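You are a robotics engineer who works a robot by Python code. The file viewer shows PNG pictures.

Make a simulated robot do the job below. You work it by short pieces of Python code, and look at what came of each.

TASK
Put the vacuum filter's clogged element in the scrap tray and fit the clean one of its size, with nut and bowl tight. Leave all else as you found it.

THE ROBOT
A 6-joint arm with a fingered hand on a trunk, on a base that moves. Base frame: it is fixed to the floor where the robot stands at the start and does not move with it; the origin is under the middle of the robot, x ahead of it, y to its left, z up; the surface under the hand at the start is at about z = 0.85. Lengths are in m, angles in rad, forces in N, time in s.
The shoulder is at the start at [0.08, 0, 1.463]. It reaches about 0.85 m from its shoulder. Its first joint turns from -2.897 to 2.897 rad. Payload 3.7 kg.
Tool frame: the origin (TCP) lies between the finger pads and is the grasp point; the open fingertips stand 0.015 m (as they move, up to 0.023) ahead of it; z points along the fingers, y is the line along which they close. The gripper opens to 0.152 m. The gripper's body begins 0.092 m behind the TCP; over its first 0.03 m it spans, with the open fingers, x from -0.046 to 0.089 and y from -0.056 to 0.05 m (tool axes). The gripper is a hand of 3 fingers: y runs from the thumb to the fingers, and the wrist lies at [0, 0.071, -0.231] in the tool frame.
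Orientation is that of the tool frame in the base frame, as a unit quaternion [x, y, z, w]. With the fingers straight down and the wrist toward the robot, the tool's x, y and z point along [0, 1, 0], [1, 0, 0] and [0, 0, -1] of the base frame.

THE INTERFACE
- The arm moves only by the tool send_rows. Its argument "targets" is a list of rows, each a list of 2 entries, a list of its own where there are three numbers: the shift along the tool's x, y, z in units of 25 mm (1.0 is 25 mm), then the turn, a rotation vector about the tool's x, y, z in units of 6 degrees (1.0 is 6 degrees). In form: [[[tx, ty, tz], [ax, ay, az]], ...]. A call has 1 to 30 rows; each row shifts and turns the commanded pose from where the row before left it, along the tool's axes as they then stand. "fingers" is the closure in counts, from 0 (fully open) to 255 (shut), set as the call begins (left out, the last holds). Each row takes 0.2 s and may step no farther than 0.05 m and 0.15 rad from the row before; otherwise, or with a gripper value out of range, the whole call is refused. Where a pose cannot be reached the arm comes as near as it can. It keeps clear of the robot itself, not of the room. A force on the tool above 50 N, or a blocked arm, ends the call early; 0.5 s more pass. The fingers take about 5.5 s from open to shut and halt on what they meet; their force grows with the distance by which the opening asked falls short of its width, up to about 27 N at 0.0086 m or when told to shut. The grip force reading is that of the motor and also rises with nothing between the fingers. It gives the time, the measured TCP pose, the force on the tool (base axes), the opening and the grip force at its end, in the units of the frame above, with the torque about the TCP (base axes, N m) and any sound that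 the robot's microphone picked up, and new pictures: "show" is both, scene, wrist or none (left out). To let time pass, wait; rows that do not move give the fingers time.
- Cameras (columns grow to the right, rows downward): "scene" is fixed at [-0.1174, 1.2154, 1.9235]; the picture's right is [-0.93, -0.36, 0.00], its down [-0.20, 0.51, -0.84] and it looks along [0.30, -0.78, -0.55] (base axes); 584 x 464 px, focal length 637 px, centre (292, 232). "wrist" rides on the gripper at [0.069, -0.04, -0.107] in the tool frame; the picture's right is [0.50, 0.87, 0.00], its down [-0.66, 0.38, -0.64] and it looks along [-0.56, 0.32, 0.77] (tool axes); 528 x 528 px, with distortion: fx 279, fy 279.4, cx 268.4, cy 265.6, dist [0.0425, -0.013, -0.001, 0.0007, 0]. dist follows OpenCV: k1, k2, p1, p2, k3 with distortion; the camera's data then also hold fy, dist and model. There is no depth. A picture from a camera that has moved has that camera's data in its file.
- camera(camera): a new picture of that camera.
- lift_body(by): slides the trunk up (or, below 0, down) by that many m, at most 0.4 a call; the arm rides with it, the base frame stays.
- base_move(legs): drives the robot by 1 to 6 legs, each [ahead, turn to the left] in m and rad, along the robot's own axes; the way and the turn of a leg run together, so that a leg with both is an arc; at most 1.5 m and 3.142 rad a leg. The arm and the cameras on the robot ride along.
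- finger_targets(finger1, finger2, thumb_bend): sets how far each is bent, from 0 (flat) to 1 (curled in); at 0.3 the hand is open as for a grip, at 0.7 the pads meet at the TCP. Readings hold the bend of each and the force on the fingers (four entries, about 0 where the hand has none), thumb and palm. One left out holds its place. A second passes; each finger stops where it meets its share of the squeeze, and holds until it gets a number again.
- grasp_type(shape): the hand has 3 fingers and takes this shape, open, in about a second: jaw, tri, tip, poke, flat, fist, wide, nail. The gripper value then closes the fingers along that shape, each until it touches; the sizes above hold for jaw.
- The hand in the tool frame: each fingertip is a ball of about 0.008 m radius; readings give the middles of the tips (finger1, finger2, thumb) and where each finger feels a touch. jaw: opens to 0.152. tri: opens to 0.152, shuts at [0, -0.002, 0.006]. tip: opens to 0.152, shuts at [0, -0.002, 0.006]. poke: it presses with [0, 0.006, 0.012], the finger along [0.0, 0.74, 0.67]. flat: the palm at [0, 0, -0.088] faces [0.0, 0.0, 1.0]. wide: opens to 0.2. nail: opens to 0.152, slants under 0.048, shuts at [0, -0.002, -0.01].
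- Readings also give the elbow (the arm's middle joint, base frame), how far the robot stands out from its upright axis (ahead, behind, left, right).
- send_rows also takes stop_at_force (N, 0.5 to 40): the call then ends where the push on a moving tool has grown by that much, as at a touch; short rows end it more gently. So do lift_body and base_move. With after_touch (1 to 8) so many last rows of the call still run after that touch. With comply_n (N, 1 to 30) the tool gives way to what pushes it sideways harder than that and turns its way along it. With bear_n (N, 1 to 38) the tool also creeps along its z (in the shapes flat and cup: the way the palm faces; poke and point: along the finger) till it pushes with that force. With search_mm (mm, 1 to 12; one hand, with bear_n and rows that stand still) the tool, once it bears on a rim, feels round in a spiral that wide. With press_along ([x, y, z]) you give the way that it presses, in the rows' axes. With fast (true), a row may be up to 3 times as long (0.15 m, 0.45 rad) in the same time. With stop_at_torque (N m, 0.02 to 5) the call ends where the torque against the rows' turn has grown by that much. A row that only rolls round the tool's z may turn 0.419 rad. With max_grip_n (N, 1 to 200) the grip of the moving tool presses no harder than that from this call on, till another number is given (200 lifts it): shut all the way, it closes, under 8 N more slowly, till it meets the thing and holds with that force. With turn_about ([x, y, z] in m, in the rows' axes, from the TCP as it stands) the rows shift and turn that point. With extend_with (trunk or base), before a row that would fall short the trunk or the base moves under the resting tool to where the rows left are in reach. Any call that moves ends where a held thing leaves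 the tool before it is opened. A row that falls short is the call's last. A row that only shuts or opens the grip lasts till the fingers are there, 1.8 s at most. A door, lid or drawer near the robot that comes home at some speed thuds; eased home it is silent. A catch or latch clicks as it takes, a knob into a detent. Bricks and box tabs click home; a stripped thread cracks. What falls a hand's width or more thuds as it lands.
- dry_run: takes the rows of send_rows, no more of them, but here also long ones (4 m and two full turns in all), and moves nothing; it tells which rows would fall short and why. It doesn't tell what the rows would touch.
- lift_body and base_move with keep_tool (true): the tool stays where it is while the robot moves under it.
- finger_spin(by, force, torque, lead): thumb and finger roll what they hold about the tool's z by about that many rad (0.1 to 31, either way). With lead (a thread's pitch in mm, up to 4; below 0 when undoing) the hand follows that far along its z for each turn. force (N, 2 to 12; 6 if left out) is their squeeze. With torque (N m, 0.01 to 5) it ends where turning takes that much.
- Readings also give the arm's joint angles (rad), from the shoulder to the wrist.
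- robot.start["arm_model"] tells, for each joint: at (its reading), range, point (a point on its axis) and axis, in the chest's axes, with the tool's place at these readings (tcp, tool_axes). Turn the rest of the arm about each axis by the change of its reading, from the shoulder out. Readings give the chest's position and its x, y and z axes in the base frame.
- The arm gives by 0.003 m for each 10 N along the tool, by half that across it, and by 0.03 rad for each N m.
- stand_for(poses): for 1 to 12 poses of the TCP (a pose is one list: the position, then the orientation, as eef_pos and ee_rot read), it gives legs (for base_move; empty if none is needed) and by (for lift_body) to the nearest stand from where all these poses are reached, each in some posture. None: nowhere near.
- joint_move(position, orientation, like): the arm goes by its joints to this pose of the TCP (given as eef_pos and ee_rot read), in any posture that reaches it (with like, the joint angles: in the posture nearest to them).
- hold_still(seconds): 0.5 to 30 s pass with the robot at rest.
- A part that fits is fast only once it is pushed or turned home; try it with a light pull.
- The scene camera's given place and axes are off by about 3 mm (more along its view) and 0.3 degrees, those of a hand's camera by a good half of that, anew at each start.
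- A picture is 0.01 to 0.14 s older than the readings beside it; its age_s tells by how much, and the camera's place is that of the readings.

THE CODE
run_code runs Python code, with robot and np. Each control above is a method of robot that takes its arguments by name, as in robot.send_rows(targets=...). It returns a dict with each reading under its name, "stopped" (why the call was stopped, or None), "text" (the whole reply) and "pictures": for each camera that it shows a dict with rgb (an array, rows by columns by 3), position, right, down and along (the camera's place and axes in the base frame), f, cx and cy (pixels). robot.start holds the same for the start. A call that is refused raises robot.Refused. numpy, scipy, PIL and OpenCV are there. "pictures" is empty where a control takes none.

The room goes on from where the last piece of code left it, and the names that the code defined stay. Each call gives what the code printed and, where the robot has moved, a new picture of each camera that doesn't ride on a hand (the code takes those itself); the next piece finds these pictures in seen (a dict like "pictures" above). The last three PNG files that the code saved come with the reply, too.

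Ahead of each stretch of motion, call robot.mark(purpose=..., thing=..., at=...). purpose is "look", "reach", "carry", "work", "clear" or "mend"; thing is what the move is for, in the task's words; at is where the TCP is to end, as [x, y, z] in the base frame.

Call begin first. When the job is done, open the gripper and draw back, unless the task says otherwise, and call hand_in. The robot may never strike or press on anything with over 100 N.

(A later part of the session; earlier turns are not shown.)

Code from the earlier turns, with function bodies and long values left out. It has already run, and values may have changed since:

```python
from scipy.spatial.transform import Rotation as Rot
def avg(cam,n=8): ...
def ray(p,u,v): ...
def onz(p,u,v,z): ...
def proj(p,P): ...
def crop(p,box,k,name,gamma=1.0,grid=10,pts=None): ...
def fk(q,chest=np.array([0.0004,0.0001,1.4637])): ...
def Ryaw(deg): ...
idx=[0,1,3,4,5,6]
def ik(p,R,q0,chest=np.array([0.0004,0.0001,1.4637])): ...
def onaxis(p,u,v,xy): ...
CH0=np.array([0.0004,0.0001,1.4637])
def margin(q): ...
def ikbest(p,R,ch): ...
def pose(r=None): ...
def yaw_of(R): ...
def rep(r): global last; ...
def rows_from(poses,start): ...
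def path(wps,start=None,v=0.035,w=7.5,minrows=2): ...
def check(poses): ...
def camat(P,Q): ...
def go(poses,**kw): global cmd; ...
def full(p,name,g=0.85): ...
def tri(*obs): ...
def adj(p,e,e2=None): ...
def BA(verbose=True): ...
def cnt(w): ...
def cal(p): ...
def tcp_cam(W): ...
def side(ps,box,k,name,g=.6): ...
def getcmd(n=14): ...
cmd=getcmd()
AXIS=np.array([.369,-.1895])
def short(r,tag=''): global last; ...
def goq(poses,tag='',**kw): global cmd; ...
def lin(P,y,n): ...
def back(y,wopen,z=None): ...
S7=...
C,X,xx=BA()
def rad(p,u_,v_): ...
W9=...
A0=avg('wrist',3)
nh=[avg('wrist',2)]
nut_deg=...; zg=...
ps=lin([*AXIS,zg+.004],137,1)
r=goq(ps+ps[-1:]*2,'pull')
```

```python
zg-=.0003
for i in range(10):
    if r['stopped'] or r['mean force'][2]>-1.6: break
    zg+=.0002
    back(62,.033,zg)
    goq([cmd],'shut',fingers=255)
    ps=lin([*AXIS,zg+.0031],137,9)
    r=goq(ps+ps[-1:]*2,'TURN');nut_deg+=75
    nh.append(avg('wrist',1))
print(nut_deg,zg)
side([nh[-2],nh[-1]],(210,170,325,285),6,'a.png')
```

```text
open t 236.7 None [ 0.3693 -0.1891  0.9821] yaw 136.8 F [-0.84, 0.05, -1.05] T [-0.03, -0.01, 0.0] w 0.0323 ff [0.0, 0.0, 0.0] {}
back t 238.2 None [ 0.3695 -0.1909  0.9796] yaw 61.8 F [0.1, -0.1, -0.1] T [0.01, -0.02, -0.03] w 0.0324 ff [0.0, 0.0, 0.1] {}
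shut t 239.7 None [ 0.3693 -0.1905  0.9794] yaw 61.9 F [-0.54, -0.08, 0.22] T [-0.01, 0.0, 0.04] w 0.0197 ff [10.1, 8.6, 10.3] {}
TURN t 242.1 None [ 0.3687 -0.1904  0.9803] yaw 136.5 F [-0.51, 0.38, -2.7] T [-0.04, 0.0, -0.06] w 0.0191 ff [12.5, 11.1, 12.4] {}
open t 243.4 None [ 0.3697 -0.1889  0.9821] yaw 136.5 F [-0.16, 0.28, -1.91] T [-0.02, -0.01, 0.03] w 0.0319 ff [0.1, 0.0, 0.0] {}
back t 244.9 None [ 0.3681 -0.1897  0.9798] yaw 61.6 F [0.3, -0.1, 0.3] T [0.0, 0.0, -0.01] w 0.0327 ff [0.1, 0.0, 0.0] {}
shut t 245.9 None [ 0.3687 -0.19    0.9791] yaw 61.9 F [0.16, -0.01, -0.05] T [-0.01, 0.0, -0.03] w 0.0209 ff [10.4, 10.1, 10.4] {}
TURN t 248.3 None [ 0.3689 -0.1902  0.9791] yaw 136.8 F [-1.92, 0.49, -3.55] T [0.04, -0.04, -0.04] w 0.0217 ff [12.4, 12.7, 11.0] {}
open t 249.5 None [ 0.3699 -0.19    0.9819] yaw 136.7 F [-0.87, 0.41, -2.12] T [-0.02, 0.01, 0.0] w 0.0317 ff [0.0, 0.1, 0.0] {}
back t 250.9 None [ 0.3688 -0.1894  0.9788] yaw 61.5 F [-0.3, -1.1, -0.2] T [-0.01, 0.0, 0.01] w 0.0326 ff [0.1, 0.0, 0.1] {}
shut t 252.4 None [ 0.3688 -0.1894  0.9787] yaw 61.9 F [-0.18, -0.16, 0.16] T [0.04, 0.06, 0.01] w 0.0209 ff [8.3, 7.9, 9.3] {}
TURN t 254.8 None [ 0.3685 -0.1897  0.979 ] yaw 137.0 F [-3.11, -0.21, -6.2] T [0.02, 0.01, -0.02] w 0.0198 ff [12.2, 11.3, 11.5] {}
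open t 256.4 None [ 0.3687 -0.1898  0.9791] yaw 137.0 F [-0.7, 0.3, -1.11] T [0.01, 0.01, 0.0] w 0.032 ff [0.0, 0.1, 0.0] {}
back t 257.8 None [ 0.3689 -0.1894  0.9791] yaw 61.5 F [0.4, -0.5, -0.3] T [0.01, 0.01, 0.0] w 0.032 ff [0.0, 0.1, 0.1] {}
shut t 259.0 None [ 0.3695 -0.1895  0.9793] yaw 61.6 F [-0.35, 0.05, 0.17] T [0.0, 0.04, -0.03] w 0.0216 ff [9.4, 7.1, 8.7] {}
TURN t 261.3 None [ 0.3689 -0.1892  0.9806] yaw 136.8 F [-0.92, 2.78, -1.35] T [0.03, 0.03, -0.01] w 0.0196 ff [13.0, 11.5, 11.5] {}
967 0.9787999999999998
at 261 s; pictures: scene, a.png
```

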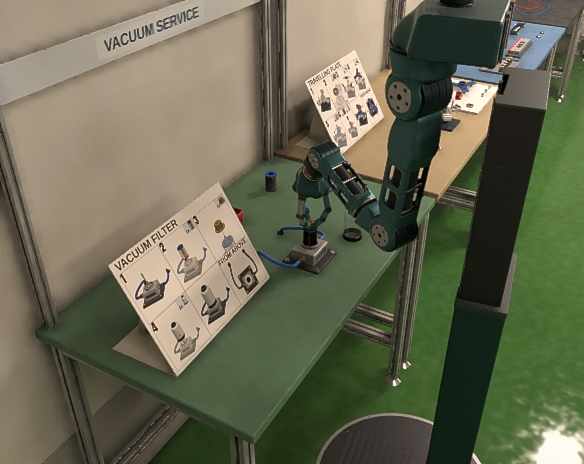

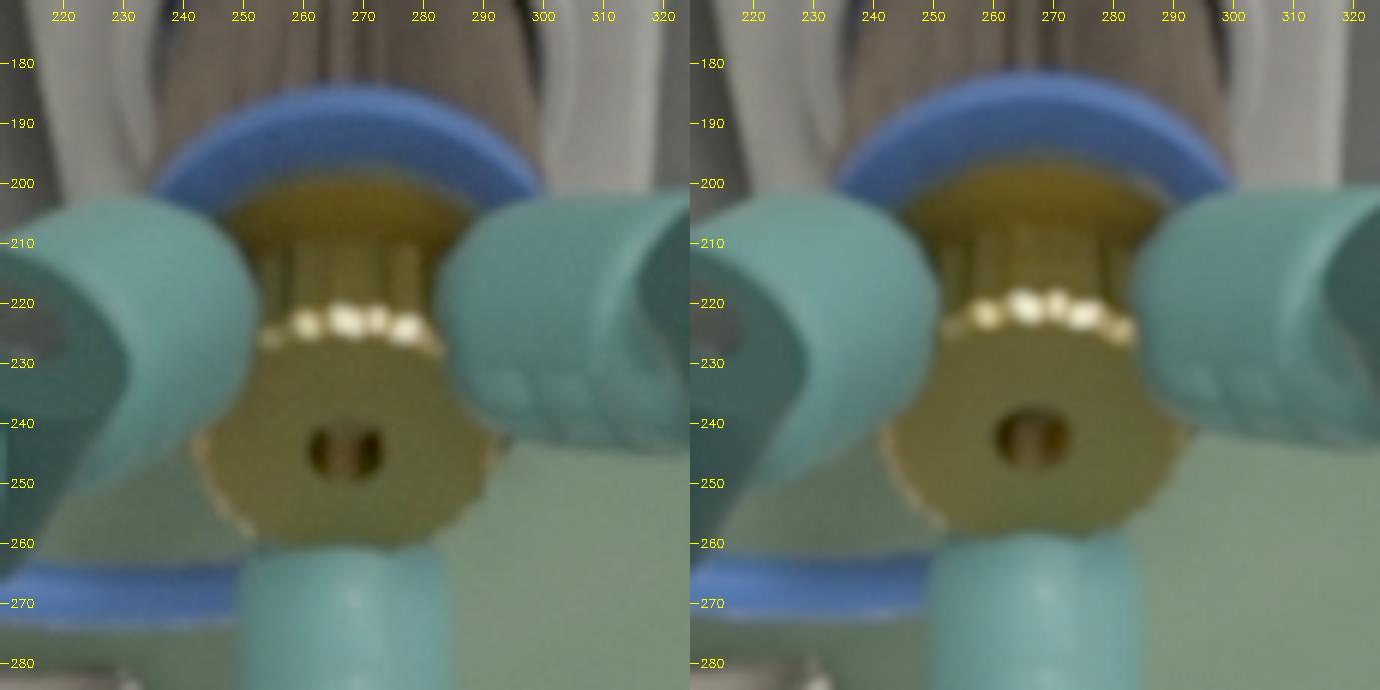

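```python
def nutgap(W):
    a=W['rgb'].astype(float)
    b=(a[170:200,262:273,2]-a[170:200,262:273,0]).mean(1); th=(b[:3].mean()+b.max())/2
    i=np.argmax(b>th); ve=170+i-1+(th-b[i-1])/(b[i]-b[i-1])
    g=a[230:255,255:281,1]; w=np.clip(np.median(g)-g-8,0,15)
    vh=230+(w.sum(1)@np.arange(25))/w.sum(); uh=255+(w.sum(0)@np.arange(26))/w.sum()
    return round(ve,2),round(vh,2),round(uh,2),round(vh-ve-.12*(ve-184),2)
print([nutgap(W)[3] for W in [W9,A0]+nh])
for i in range(6):
    zg+=.0002
    back(62,.033,zg)
    goq([cmd],'shut',fingers=255)
    ps=lin([*AXIS,zg+.0036],137,9)
    r=goq(ps+ps[-1:]*2,'TURN');nut_deg+=75
    nh.append(avg('wrist',2)); print(nutgap(nh[-1]))
    if r['stopped'] or r['mean force'][2]>-1.0 or nutgap(nh[-1])[3]-nutgap(nh[-2])[3]>1.0: break
print(nut_deg,zg)
side([nh[-2],nh[-1]],(210,170,325,285),6,'a.png')
```

```text
[np.float64(60.43), np.float64(60.12), np.float64(59.48), np.float64(60.07), np.float64(59.81), np.float64(59.86), np.float64(60.26), np.float64(59.93), np.float64(59.84), np.float64(60.3), np.float64(60.67), np.float64(60.7), np.float64(60.82), np.float64(60.13), np.float64(60.97), np.float64(60.72)]
open t 262.5 None [ 0.37   -0.1908  0.9824] yaw 136.8 F [-0.74, 1.19, -1.83] T [-0.01, 0.04, 0.01] w 0.0324 ff [0.0, 0.0, 0.0] {}
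back t 264.1 None [ 0.3692 -0.1895  0.9798] yaw 61.6 F [-0.3, 0.3, 0.1] T [0.0, -0.04, 0.0] w 0.0328 ff [0.0, 0.0, 0.1] {}
shut t 265.2 None [ 0.3693 -0.1895  0.9796] yaw 61.6 F [0.1, 0.04, 0.32] T [0.04, -0.02, 0.02] w 0.0187 ff [9.7, 8.6, 9.0] {}
TURN t 267.6 None [ 0.3689 -0.19    0.9789] yaw 136.7 F [-1.71, 2.54, -4.81] T [0.03, 0.08, -0.07] w 0.0182 ff [12.4, 11.6, 12.6] {}
(np.float64(182.75), np.float64(244.08), np.float64(268.25), np.float64(61.49))
open t 269.2 None [ 0.369  -0.1901  0.9789] yaw 136.7 F [-0.49, 0.7, -1.11] T [0.0, 0.0, 0.03] w 0.0315 ff [0.0, 0.0, 0.0] {}
back t 270.8 None [ 0.3689 -0.191   0.9796] yaw 61.5 F [0.3, -0.8, -0.3] T [-0.02, 0.01, 0.0] w 0.0322 ff [0.1, 0.0, 0.1] {}
shut t 272.0 None [ 0.3692 -0.1908  0.9791] yaw 61.6 F [-0.26, 0.11, 0.11] T [0.07, -0.04, -0.03] w 0.0207 ff [12.0, 12.2, 12.7] {}
TURN t 274.3 None [ 0.3678 -0.1885  0.9794] yaw 136.8 F [-1.05, 2.83, -4.73] T [0.1, 0.05, -0.03] w 0.0205 ff [11.0, 11.7, 11.9] {}
(np.float64(181.82), np.float64(243.71), np.float64(267.82), np.float64(62.16))
open t 275.9 None [ 0.3678 -0.1886  0.9794] yaw 136.8 F [-0.3, 0.36, -0.68] T [0.0, 0.0, -0.04] w 0.0314 ff [0.0, 0.1, 0.0] {}
back t 277.3 None [ 0.3689 -0.1904  0.9784] yaw 61.4 F [-0.1, -0.2, 0.3] T [-0.02, 0.02, 0.01] w 0.0314 ff [0.0, 0.0, 0.1] {}
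shut t 278.6 None [ 0.3691 -0.1902  0.9782] yaw 61.8 F [-0.07, -0.05, 0.21] T [0.06, -0.03, 0.03] w 0.0198 ff [12.8, 11.7, 12.4] {}
TURN t 280.9 None [ 0.3687 -0.1899  0.9788] yaw 136.5 F [-1.2, 3.44, -4.34] T [0.05, 0.08, -0.03] w 0.0198 ff [12.4, 12.2, 11.5] {}
(np.float64(182.08), np.float64(243.95), np.float64(266.97), np.float64(62.1))
open t 282.5 None [ 0.3688 -0.19    0.9788] yaw 136.5 F [-0.3, 0.82, -0.69] T [-0.01, -0.01, -0.02] w 0.0315 ff [0.1, 0.0, 0.0] {}
back t 283.9 None [ 0.3693 -0.1905  0.9784] yaw 61.4 F [-0.3, 0.6, -1.0] T [0.0, 0.0, 0.0] w 0.0316 ff [0.0, 0.0, 0.0] {}
shut t 285.1 None [ 0.3694 -0.1907  0.9787] yaw 61.6 F [0.12, -0.14, 0.39] T [0.04, -0.01, -0.04] w 0.0209 ff [8.2, 7.6, 8.8] {}
TURN t 287.4 None [ 0.3694 -0.1891  0.9804] yaw 136.7 F [0.54, 2.46, -6.01] T [0.02, 0.0, -0.03] w 0.0202 ff [11.9, 11.7, 11.7] {}
(np.float64(181.0), np.float64(242.68), np.float64(268.25), np.float64(62.03))
open t 289.4 None [ 0.3692 -0.1893  0.9799] yaw 136.7 F [-0.08, 0.35, -0.07] T [-0.02, 0.03, -0.03] w 0.0324 ff [0.1, 0.0, 0.0] {}
back t 290.8 None [ 0.3693 -0.1892  0.9795] yaw 61.5 F [0.4, 0.9, 0.5] T [-0.01, 0.04, -0.01] w 0.0325 ff [0.0, 0.0, 0.0] {}
shut t 291.9 None [ 0.3692 -0.1893  0.9796] yaw 61.6 F [-0.33, -0.16, 0.28] T [0.01, -0.05, -0.01] w 0.0198 ff [10.7, 9.5, 11.6] {}
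TURN t 294.2 None [ 0.3678 -0.1898  0.9798] yaw 136.8 F [-1.24, 1.98, -6.0] T [-0.02, 0.01, -0.03] w 0.0195 ff [12.0, 12.2, 11.0] {}
(np.float64(181.42), np.float64(243.48), np.float64(267.75), np.float64(62.36))
open t 295.8 None [ 0.3679 -0.1901  0.9799] yaw 136.8 F [-0.68, 0.59, -0.87] T [0.0, 0.01, 0.0] w 0.0315 ff [0.0, 0.1, 0.0] {}
back t 297.3 None [ 0.3675 -0.1906  0.9804] yaw 61.3 F [-0.1, -0.3, 0.0] T [0.01, -0.02, 0.02] w 0.0316 ff [0.0, 0.1, 0.0] {}
shut t 298.5 None [ 0.3675 -0.1914  0.9796] yaw 61.4 F [-0.04, 0.29, 0.32] T [0.07, -0.02, -0.03] w 0.0201 ff [12.4, 13.2, 12.4] {}
TURN t 300.9 None [ 0.3689 -0.19    0.9799] yaw 136.8 F [-2.37, 0.26, -9.76] T [-0.02, -0.02, -0.02] w 0.0198 ff [11.5, 11.3, 11.8] {}
(np.float64(183.03), np.float64(245.13), np.float64(267.41), np.float64(62.22))
1417 0.9799999999999996
at 301 s; pictures: scene, a.png
```

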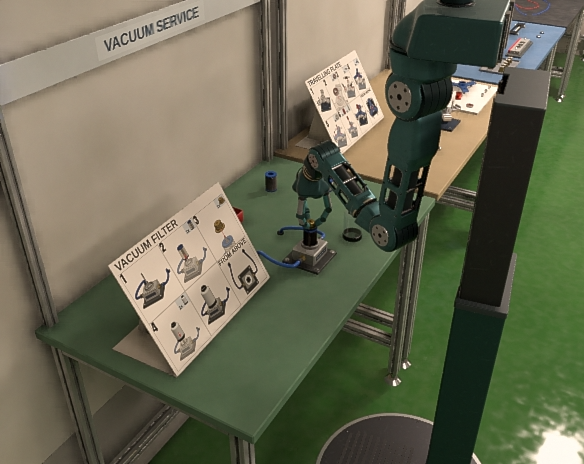

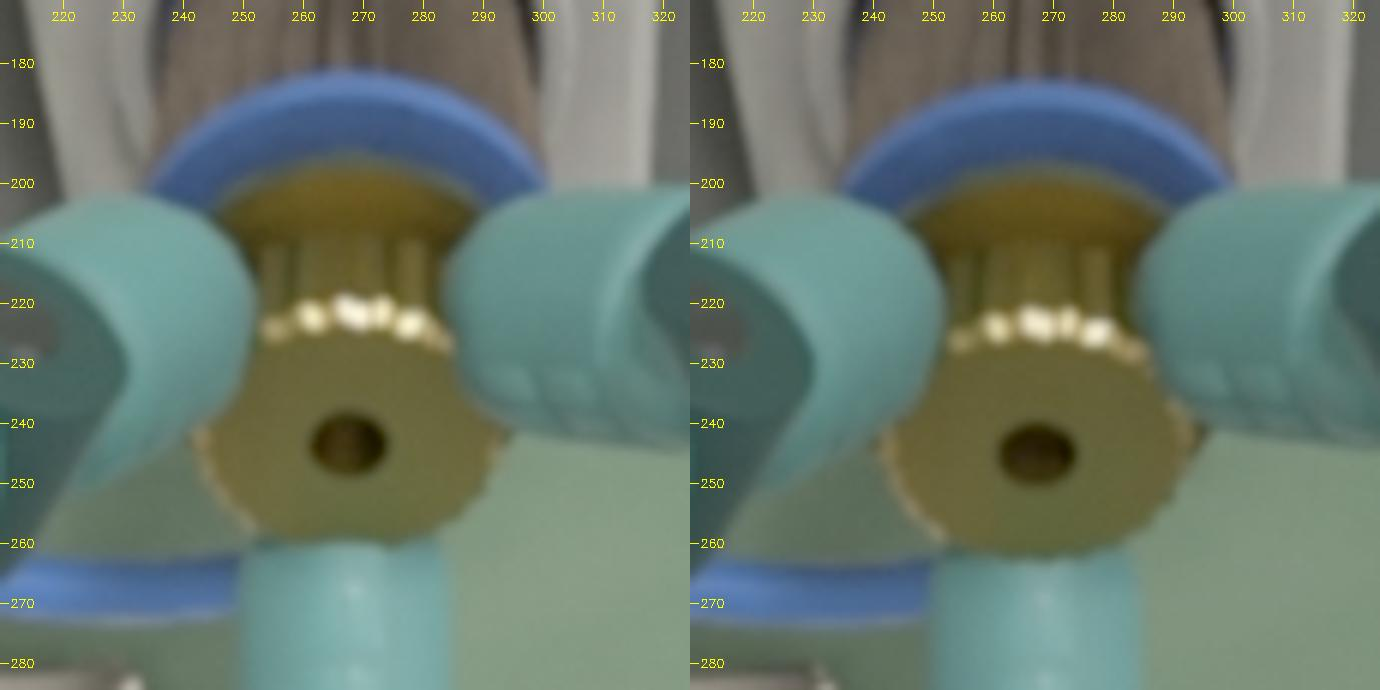

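```python
import io,contextlib
def quiet(f,*a,**k):
    b=io.StringIO()
    with contextlib.redirect_stdout(b): r=f(*a,**k)
    s=b.getvalue()
    if 'stopped' in s or 'sound' in s: print(s)
    return r
for i in range(12):
    zg+=.0002
    quiet(back,62,.033,zg)
    quiet(goq,[cmd],'shut',fingers=255)
    ps=lin([*AXIS,zg+.0032],137,9)
    r=goq(ps+ps[-1:]*2,'TURN');nut_deg+=75
    nh.append(avg('wrist',2)); print(np.array(nutgap(nh[-1])))
    if r['stopped'] or r['mean force'][2]>-1.0 or nutgap(nh[-1])[3]-nutgap(nh[-2])[3]>1.1: break
print(nut_deg,zg)
side([nh[-2],nh[-1]],(210,170,325,285),6,'a.png')
S8=avg('scene',12);side([S7,S8],(288,195,333,260),14,'b.png')
```

```text
TURN t 307.7 None [ 0.3687 -0.1897  0.9842] yaw 136.4 F [0.03, 0.4, -0.84] T [0.0, -0.02, 0.02] w 0.0183 ff [10.2, 10.0, 10.2] {}
[178.73 243.91 268.68  65.81]
1492 0.9801999999999996
at 308 s; pictures: scene, a.png, b.png
```

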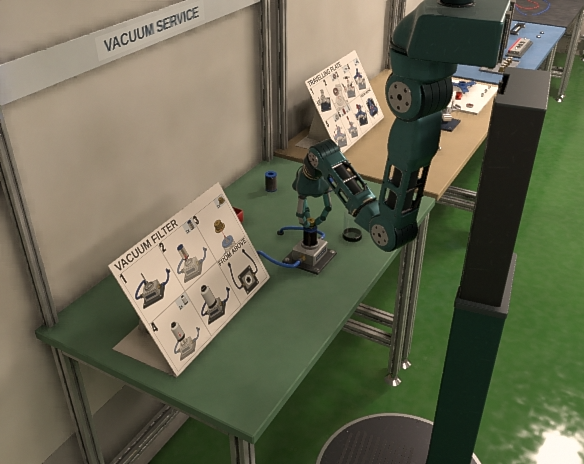

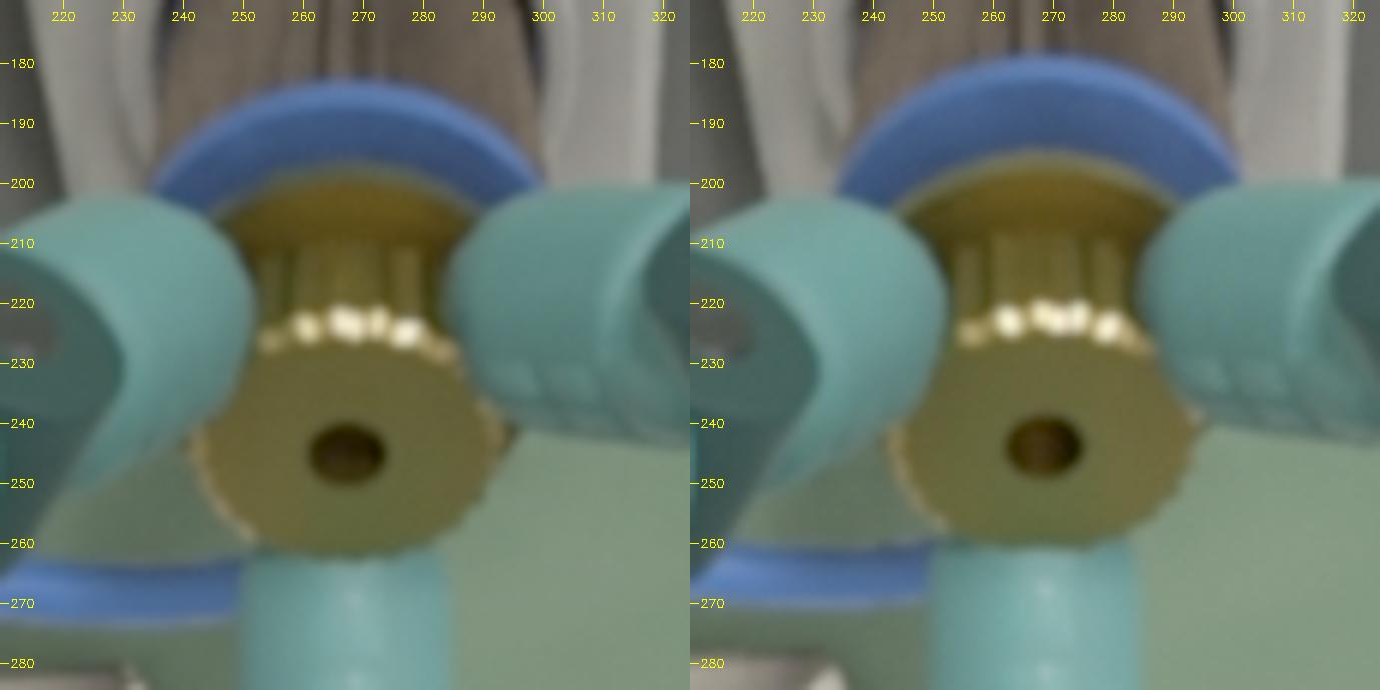

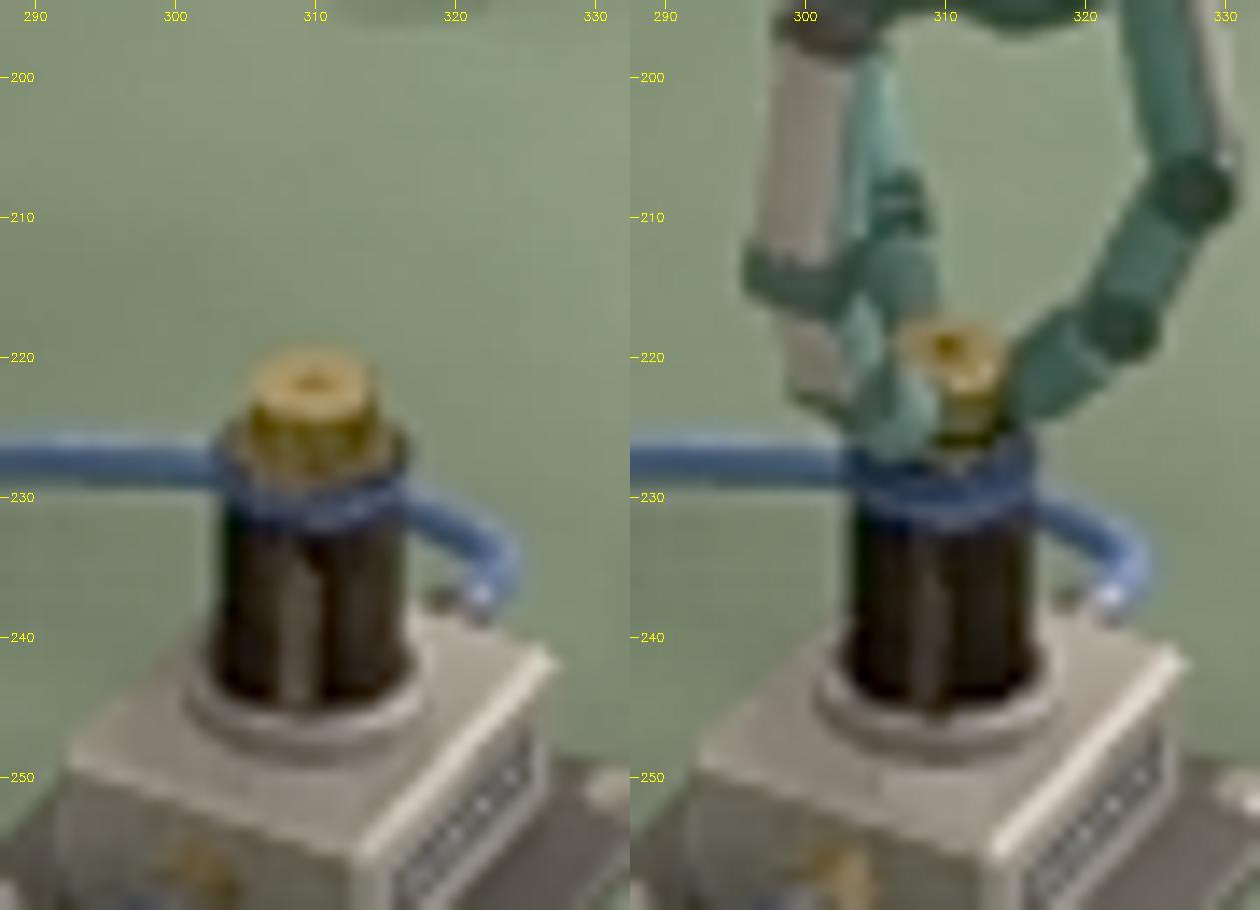

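```python
WN=avg('wrist',6)
print(cmd[0]);cmd=getcmd()
NUT=np.array([.415,-.375])
robot.mark(purpose='carry',thing='nut',at=[*NUT,.87])
p1=path([[*cmd[0][:2],1.014,134]],cmd,v=.007)
p2=path([[.39,-.28,.995,122],[.412,-.365,.93,112],[*NUT,.892,110]],p1[-1],v=.025)
t=robot.dry_run(targets=rows_from(p1+p2+[(np.array([*NUT,.86]),Ryaw(110))],cmd))['text'];print(t,len(p1+p2))
if t.startswith('every'):
    r=go(p1+p2)
    W10=avg('wrist',6); full(W10,'a.png',.7)
    S10=avg('scene',12);crop(S10,(275,175,370,280),10,'b.png',.6)
```

```text
[ 0.369  -0.1895  0.9834]
cmd 14 [ 0.3689 -0.1898  0.9833] [ 1.e-04  5.e-04 -1.e+00] 136.42 rms 0.00028 tips [[0.0161, 0.009, 0.0068], [-0.015, 0.0089, 0.006], [-0.0001, -0.0169, 0.0059]]
every row is in reach
fingertips at the last pose, as now bent (base frame): [[0.397, -0.372, 0.853], [0.426, -0.361, 0.854], [0.421, -0.391, 0.854]] 18
t 311.8 stop: None p [ 0.4166 -0.3738  0.8918] yaw 110.2 z [ 0.004 -0.001 -1.   ] F [0.0, -0.2, -0.7] T [0.0, -0.02, 0.02] w 0.0183 gf 14.4
  ff [13.5, 12.7, 0.0, 0.0, 12.9, 0.0] tips [[0.0159, 0.0088, 0.0067], [-0.0152, 0.0089, 0.0056], [-0.0003, -0.0171, 0.0061]] q [0.78, 0.44, 0.0, 1.086, -0.353, -0.904, -2.573] chest [-0.0003, -0.0009, 1.4628]
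   {'touch': [[0.0119, 0.0082, 0.0102], [-0.0122, 0.0059, 0.0082], [0.0, -0.0119, 0.0065]], "joints allow a turn about the tool's z of": [1.047, -0.175]}
at 312 s; pictures: scene, a.png, b.png
```

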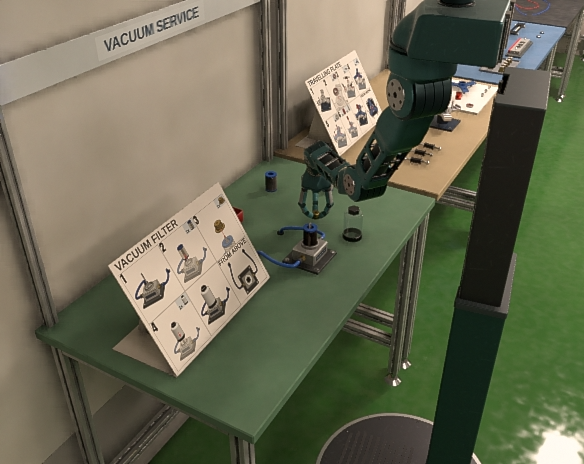

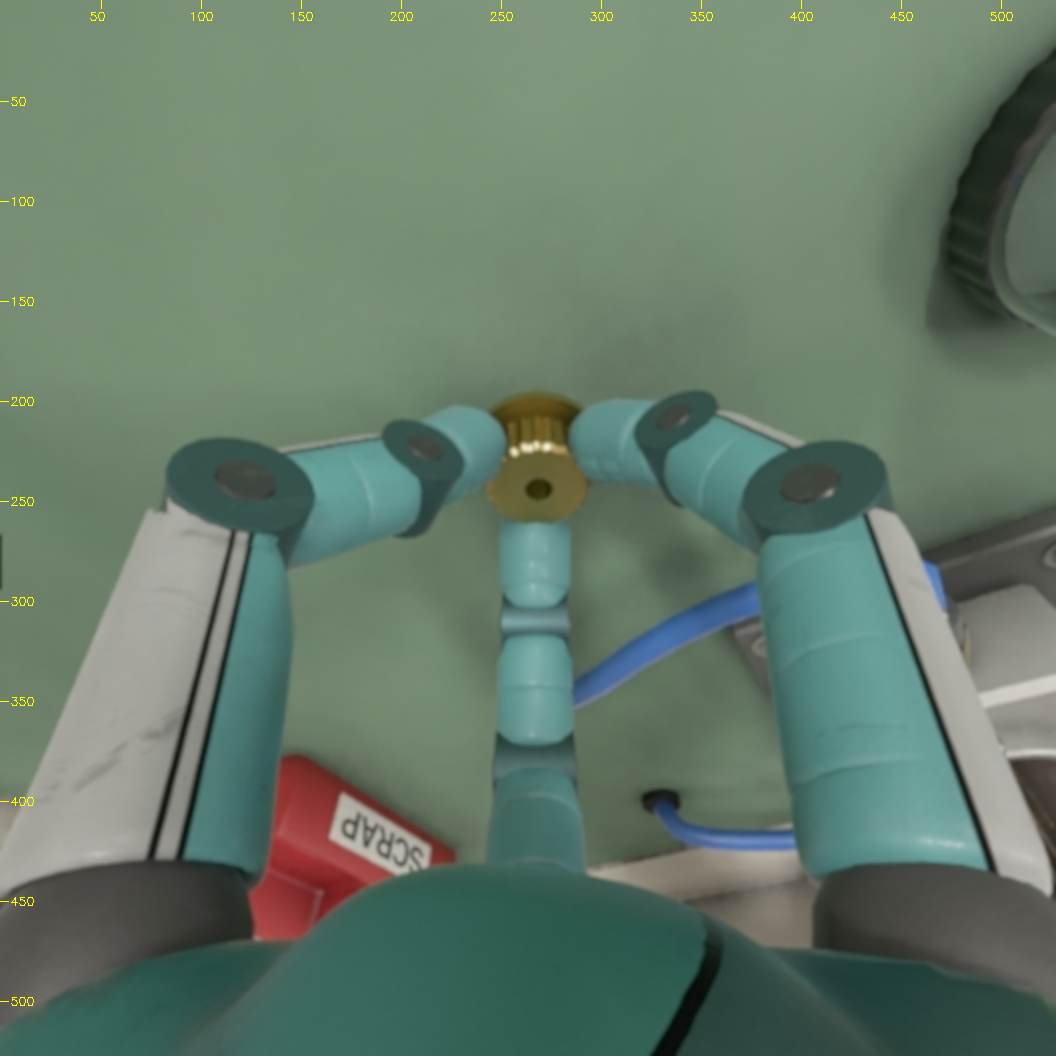

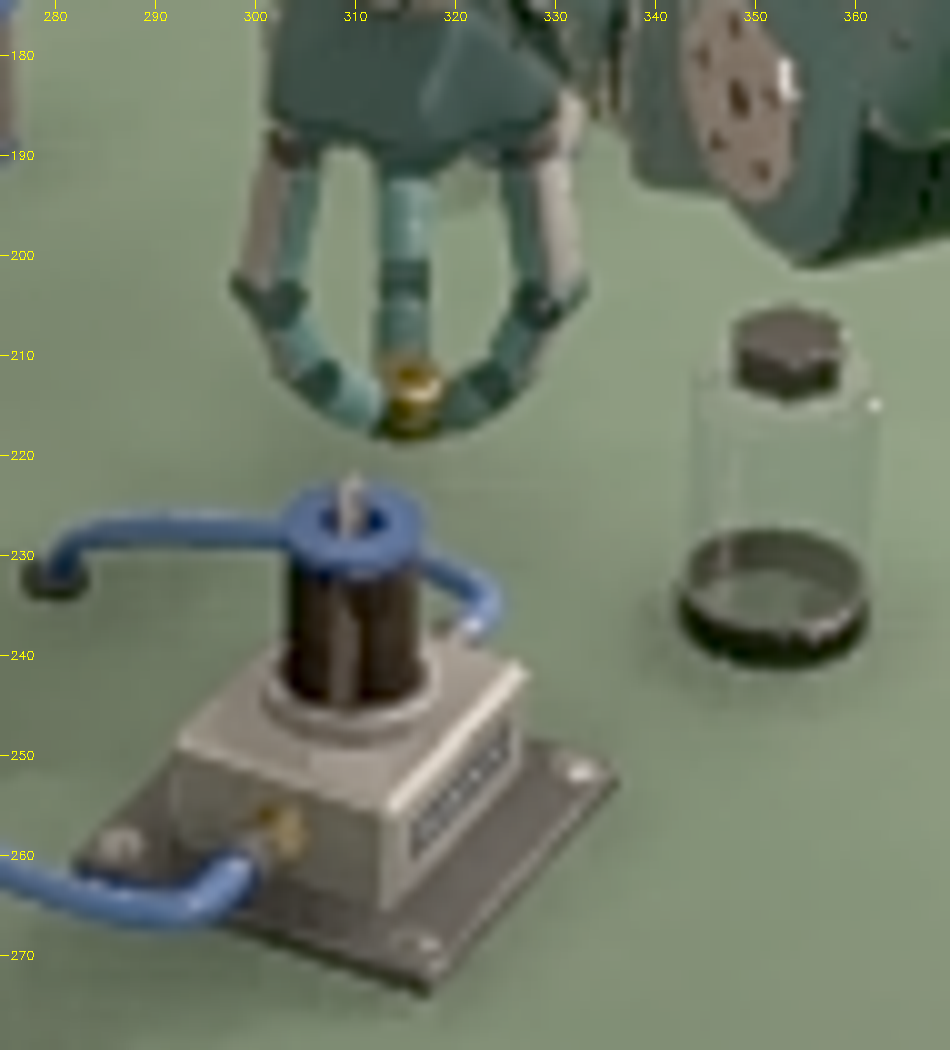

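```python
ps=lin([*NUT,.874],110,4); cmd0=cmd; cmd=ps[-1]; ps+=lin([*NUT,.863],110,7); cmd=cmd0
r=goq(ps,'down',stop_at_force=2.5)
NUTZ=cmd[0][2]
WN2=avg('wrist',4)
if r['stopped']:
    robot.mark(purpose='clear',thing='nut',at=[*NUT,.9])
    goq([cmd],'open',fingers=cnt(.034))
    WN3=avg('wrist',4)
    side([WN2,WN3],(210,170,325,285),6,'b.png')
    robot.mark(purpose='reach',thing='clogged element',at=[*AXIS,.951])
    ps=path([[*NUT,.905,110],[.40,-.31,.985,113],[*AXIS,.998,118],[*AXIS,.951,118]],cmd,v=.022)
    t=robot.dry_run(targets=rows_from(ps,cmd))['text'];print(t,len(ps))
    print([p.round(3).tolist() for p,_ in ps])
    if t.startswith('every'):
        r=go(ps,fingers=cnt(.058))
        W11=avg('wrist',6); full(W11,'a.png',.7)
```

```text
down t 314.3 stopped in row 10: the force on the tool changed by as much as was asked; the commanded pose now lies on the row's line, as far along as the tool got [ 0.4165 -0.3748  0.8698] yaw 110.3 F [0.0, 0.0, -0.1] T [0.01, -0.01, 0.01] w 0.0187 ff [14.2, 13.8, 13.0] {}
cmd 14 [ 0.4151 -0.375   0.8681] [-0.e+00 -2.e-04 -1.e+00] 110.01 rms 0.00027 tips [[0.016, 0.009, 0.007], [-0.0149, 0.009, 0.0061], [0.0001, -0.0169, 0.0061]]
open t 315.6 None [ 0.4164 -0.3745  0.8697] yaw 110.3 F [0.09, -0.04, -0.21] T [0.01, 0.0, 0.0] w 0.0332 ff [0.0, 0.0, 0.0] {}
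every row is in reach
fingertips at the last pose, as now bent (base frame): [[0.343, -0.188, 0.945], [0.382, -0.169, 0.945], [0.381, -0.212, 0.945]] 17
[[0.415, -0.375, 0.876], [0.415, -0.375, 0.893], [0.415, -0.374, 0.914], [0.413, -0.367, 0.933], [0.411, -0.356, 0.95], [0.407, -0.342, 0.965], [0.404, -0.326, 0.978], [0.399, -0.308, 0.986], [0.394, -0.288, 0.989], [0.389, -0.268, 0.992], [0.384, -0.248, 0.994], [0.379, -0.228, 0.995], [0.374, -0.208, 0.997], [0.369, -0.19, 0.997], [0.369, -0.19, 0.976], [0.369, -0.19, 0.959], [0.369, -0.19, 0.951]]
t 319.3 stop: None p [ 0.3684 -0.1882  0.9501] yaw 118.1 z [ 0.003 -0.003 -1.   ] F [-0.8, 0.9, -0.4] T [-0.03, 0.0, 0.03] w 0.0571 gf 0.1
  ff [0.0, 0.1, 0.1, 0.0, 0.1, 0.0] tips [[0.0323, 0.019, 0.0059], [-0.0316, 0.0191, 0.0064], [0.0002, -0.0366, 0.0073]] q [0.461, -0.023, 0.0, 1.951, -0.394, -1.346, -2.55] chest [-0.0005, -0.0005, 1.4628]
   {"joints allow a turn about the tool's z of": [1.047, -0.349]}
at 319 s; pictures: scene, b.png, a.png
```

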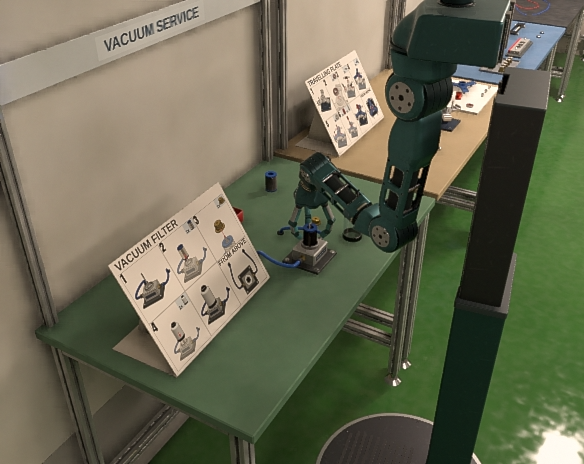

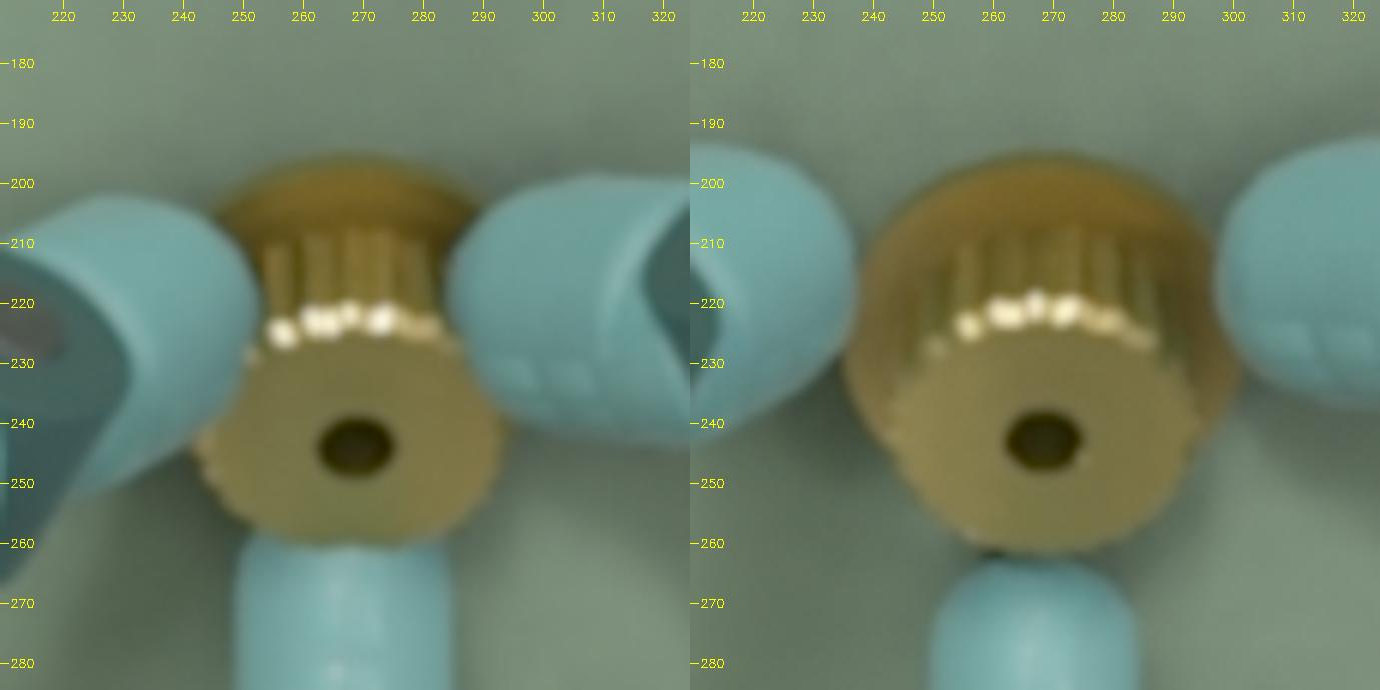

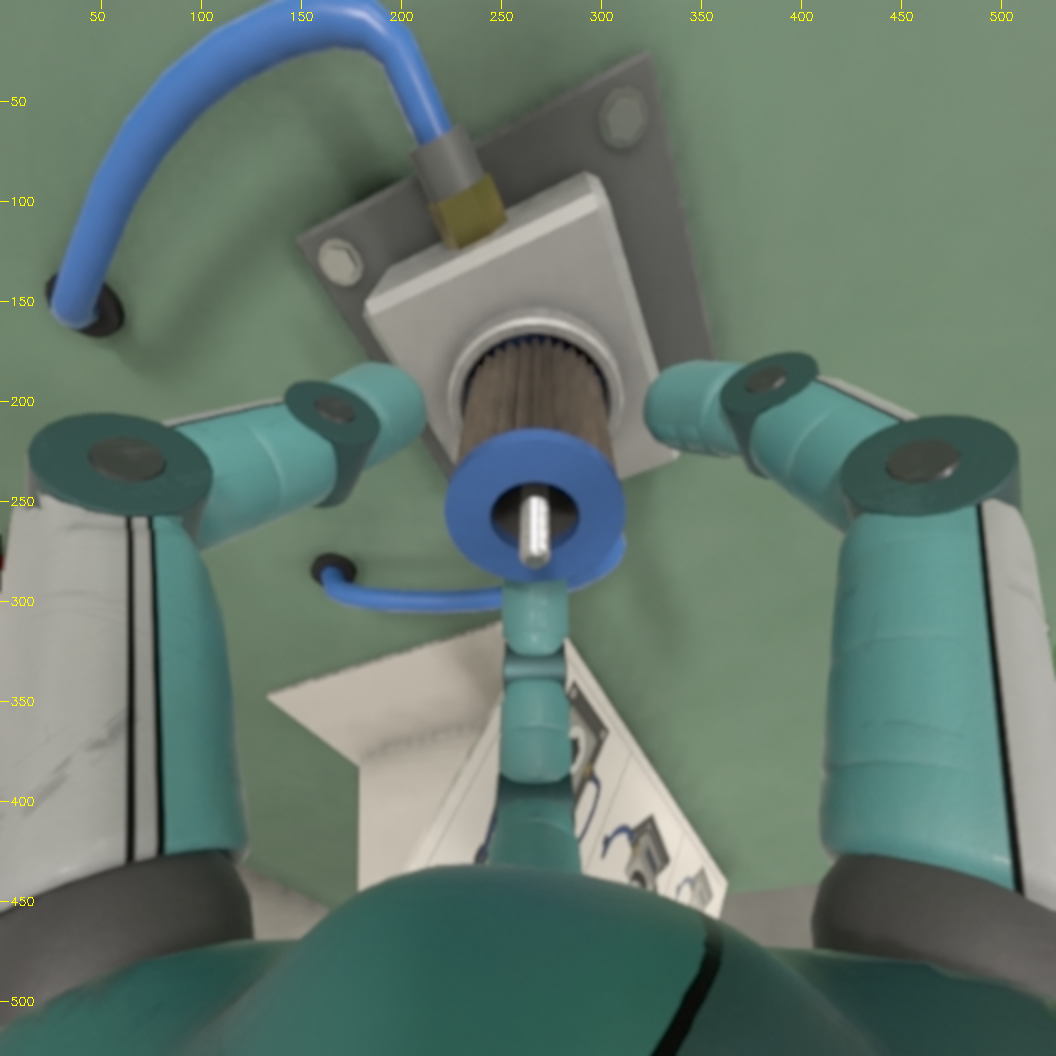

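```python
goq([cmd],'shut',fingers=255,max_grip_n=10)
WE=avg('wrist',6)
TRAY=np.array([.704,-.246]);TALL=np.array([.6285,-.526])
robot.mark(purpose='carry',thing='clogged element',at=[*TRAY,.907])
r=go(path([[*AXIS,1.045,118]],cmd,v=.012))
W12=avg('wrist',6); full(W12,'a.png',.7)
S12=avg('scene',12);crop(S12,(275,175,370,280),10,'b.png',.6)
def quat(y): return list(map(float,Rot.from_matrix(Ryaw(y)).as_quat()))
print(robot.stand_for(poses=[[*TRAY,.907]+quat(140),[*TRAY,.98]+quat(140),[*TALL,.903]+quat(110),[*TALL,.96]+quat(110)])['text'])
```

```text
shut t 320.9 None [ 0.3685 -0.1884  0.9504] yaw 118.1 F [-0.05, -0.19, 0.29] T [-0.03, -0.04, 0.01] w 0.0338 ff [5.8, 6.5, 6.5] {}
t 323.3 stop: None p [ 0.3697 -0.1902  1.0442] yaw 118.0 z [ 0.001  0.004 -1.   ] F [0.3, 0.0, -0.6] T [-0.01, 0.01, 0.0] w 0.0334 gf 7.3
  ff [5.7, 6.5, 0.1, 0.0, 6.4, 0.0] tips [[0.0231, 0.0136, 0.0063], [-0.0222, 0.012, 0.0056], [0.0, -0.0251, 0.0061]] q [0.466, 0.096, 0.0, 2.206, -0.38, -1.695, -2.691] chest [-0.0004, -0.0007, 1.4628]
   {'touch': [[0.0183, 0.0108, 0.006], [-0.0168, 0.0089, 0.0052], [0.0006, -0.0193, 0.0063]], "joints allow a turn about the tool's z of": [0.698, -0.349]}
legs: [[0.0, -0.983], [0.2704, 0.0], [0.0, 0.983]]
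by: -0.2
at 323 s; pictures: scene, a.png, b.png
```

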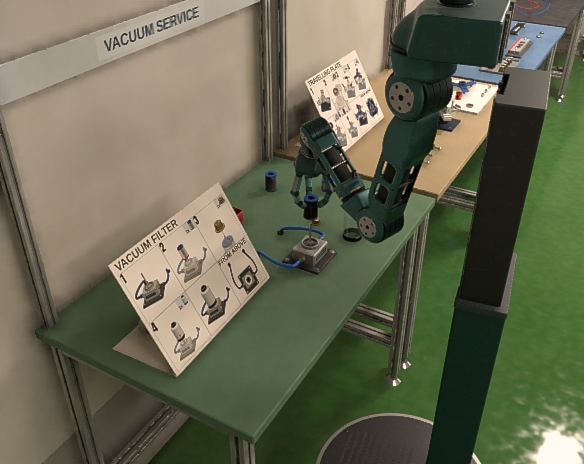

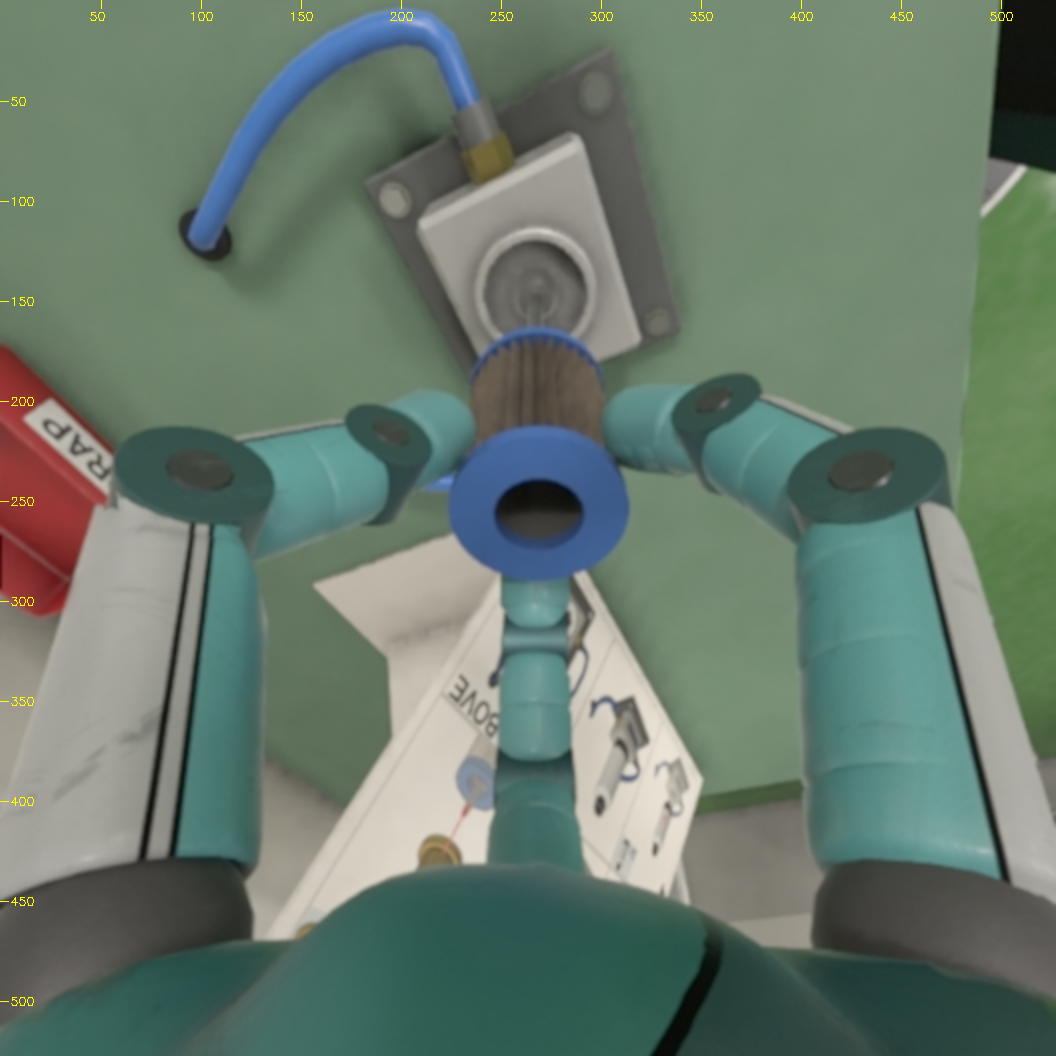

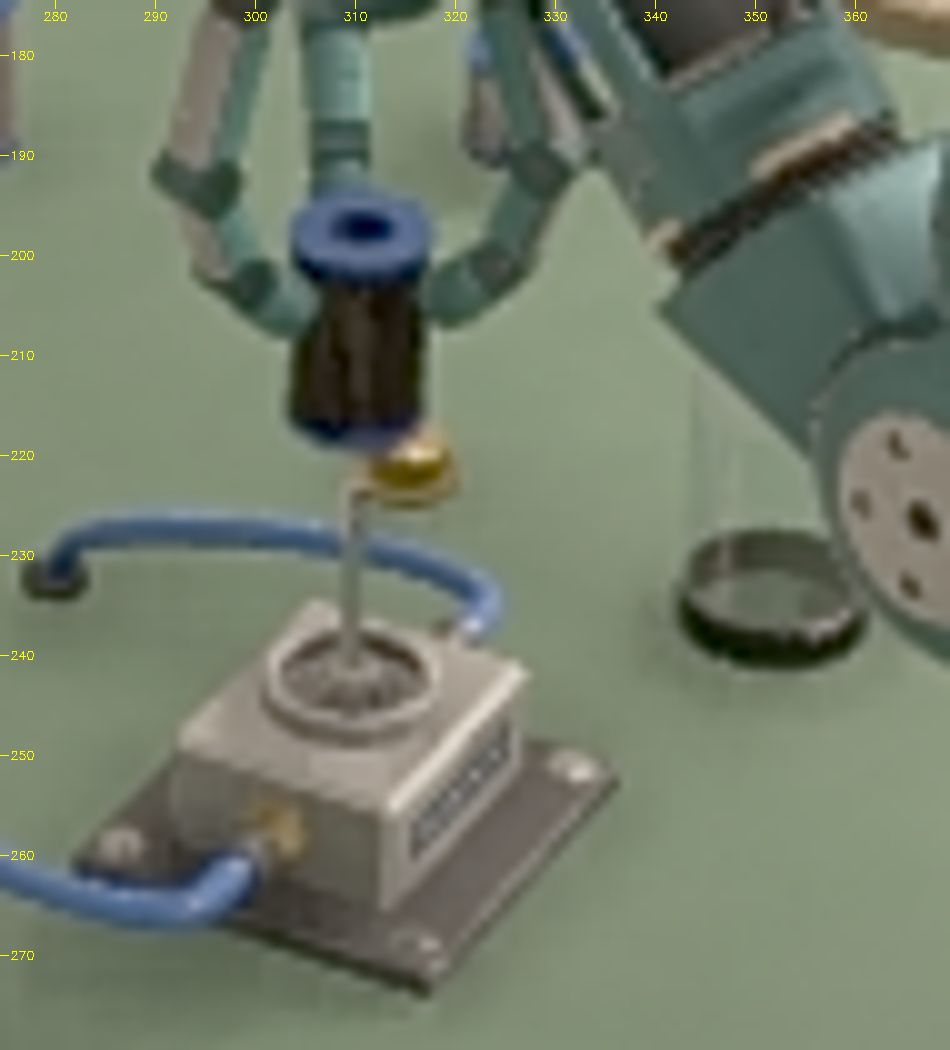

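```python
def ony(p,u,v,y):
    o,d=ray(p,u,v);return o+d*(y-o[1])/d[1]
for uv in ((456,303),(507,313),(515,256),(497,100),(545,110),(428,460),(475,460)): print(uv,ony(C['S'],*uv,.06).round(3),ony(C['S'],*uv,-.06).round(3))
print('legs',onz(C['S'],394,382,0),onz(C['S'],404,366,0))
print('disk',[onz(C['S'],*uv,.2).round(2) for uv in ((390,414),(320,455),(345,428))])
print('wall',onz(C['S'],225,187,.85),onz(C['S'],262,164,.85))
def reach(base,p,y,dz=0):
    bx,by,h=base;A=Rot.from_euler('z',h).as_matrix()
    pl=A.T@(np.array(p)-[bx,by,0])
    a=-np.arctan2(pl[1],pl[0]-.08)
    q,e=ik(pl,A.T@Ryaw(y),[a,.5,0,1.1,-.3,-1.1,-2.6],CH0+[0,0,dz-.001])
    return q,e
for L,h in ((.2,-.5),(.22,-.6),(.24,-.6),(.22,-.8),(.24,-.8),(.26,-.5)):
    b=(L*np.sin(h)/h,L*(1-np.cos(h))/h,h)
    print(L,h,np.round(b,3))
    for n,p,ys in (('tray',[*TRAY,.905],(110,140)),('tall',[*TALL,.902],(80,95,110))):
        for y in ys:
            q,e=reach(b,p,y);print('   ',n,y,q[idx].round(2),round(e,4))
```

```text
(456, 303) [-0.064  0.06   1.008] [-0.059 -0.06   0.913]
(507, 313) [-0.173  0.06   1.012] [-0.179 -0.06   0.917]
(515, 256) [-0.162  0.06   1.162] [-0.167 -0.06   1.082]
(497, 100) [-0.072  0.06   1.486] [-0.067 -0.06   1.44 ]
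(545, 110) [-0.156  0.06   1.479] [-0.16  -0.06   1.433]
(428, 460) [-0.065  0.06   0.46 ] [-0.06  -0.06   0.308]
(475, 460) [-0.181  0.06   0.515] [-0.188 -0.06   0.368]
legs [ 1.49341125e-01 -6.23204915e-01  2.22044605e-16] [ 0.13111209 -0.72507357  0.        ]
disk [array([ 0.1 , -0.28,  0.2 ]), array([ 0.27, -0.04,  0.2 ]), array([ 0.23, -0.17,  0.2 ])]
wall [ 0.7791965  -0.48227838  0.85      ] [ 0.7275868  -0.68353804  0.85      ]
0.2 -0.5 [ 0.192 -0.049 -0.5  ]
    tray 110 [-0.28  0.4   1.21 -0.61 -1.25 -2.04] 0.0
    tray 140 [-0.22  0.32  1.33 -0.31 -1.02 -2.65] 0.0
    tall 80 [ 0.28  0.9   0.24 -0.79 -0.82 -1.71] 0.0119
    tall 95 [ 0.3   0.9   0.24 -0.71 -0.67 -1.99] 0.0035
    tall 110 [ 0.33  0.8   0.45 -0.43 -0.63 -2.48] 0.0
0.22 -0.6 [ 0.207 -0.064 -0.6  ]
    tray 110 [-0.43  0.35  1.29 -0.62 -1.3  -2.02] 0.0
    tray 140 [-0.36  0.27  1.41 -0.33 -1.06 -2.61] 0.0
    tall 80 [ 0.16  0.8   0.45 -0.72 -0.95 -1.81] 0.0
    tall 95 [ 0.18  0.68  0.68 -0.57 -0.88 -2.18] 0.0
    tall 110 [ 0.21  0.63  0.79 -0.36 -0.8  -2.56] 0.0
0.24 -0.6 [ 0.226 -0.07  -0.6  ]
    tray 110 [-0.44  0.28  1.39 -0.61 -1.33 -2.04] 0.0
    tray 140 [-0.37  0.2   1.5  -0.33 -1.08 -2.62] 0.0
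    tall 80 [ 0.18  0.66  0.73 -0.66 -1.05 -1.94] 0.0
    tall 95 [ 0.2   0.59  0.87 -0.52 -0.95 -2.26] 0.0
    tall 110 [ 0.23  0.54  0.94 -0.33 -0.86 -2.62] 0.0
0.22 -0.8 [ 0.197 -0.083 -0.8  ]
    tray 110 [-0.71  0.4   1.2  -0.64 -1.32 -1.94] 0.0
    tray 140 [-0.65  0.31  1.35 -0.39 -1.07 -2.51] 0.0
    tall 80 [-0.12  0.74  0.57 -0.71 -1.05 -1.8 ] 0.0
    tall 95 [-0.09  0.64  0.76 -0.59 -0.95 -2.13] 0.0
    tall 110 [-0.06  0.59  0.87 -0.41 -0.86 -2.48] 0.0
0.24 -0.8 [ 0.215 -0.091 -0.8  ]
    tray 110 [-0.72  0.34  1.3  -0.64 -1.36 -1.95] 0.0
    tray 140 [-0.66  0.25  1.44 -0.39 -1.1  -2.51] 0.0
    tall 80 [-0.11  0.62  0.8  -0.67 -1.13 -1.89] 0.0
    tall 95 [-0.08  0.55  0.93 -0.55 -1.01 -2.19] 0.0
    tall 110 [-0.05  0.51  1.01 -0.38 -0.91 -2.53] 0.0
0.26 -0.5 [ 0.249 -0.064 -0.5  ]
    tray 110 [-0.29  0.21  1.5  -0.59 -1.33 -2.1 ] 0.0
    tray 140 [-0.21  0.13  1.59 -0.29 -1.09 -2.68] 0.0
    tall 80 [ 0.34  0.61  0.83 -0.62 -1.05 -2.02] 0.0
    tall 95 [ 0.36  0.55  0.94 -0.48 -0.95 -2.35] 0.0
    tall 110 [ 0.4   0.51  1.   -0.27 -0.86 -2.71] 0.0
at 323 s; pictures: none, as the robot has not moved
```

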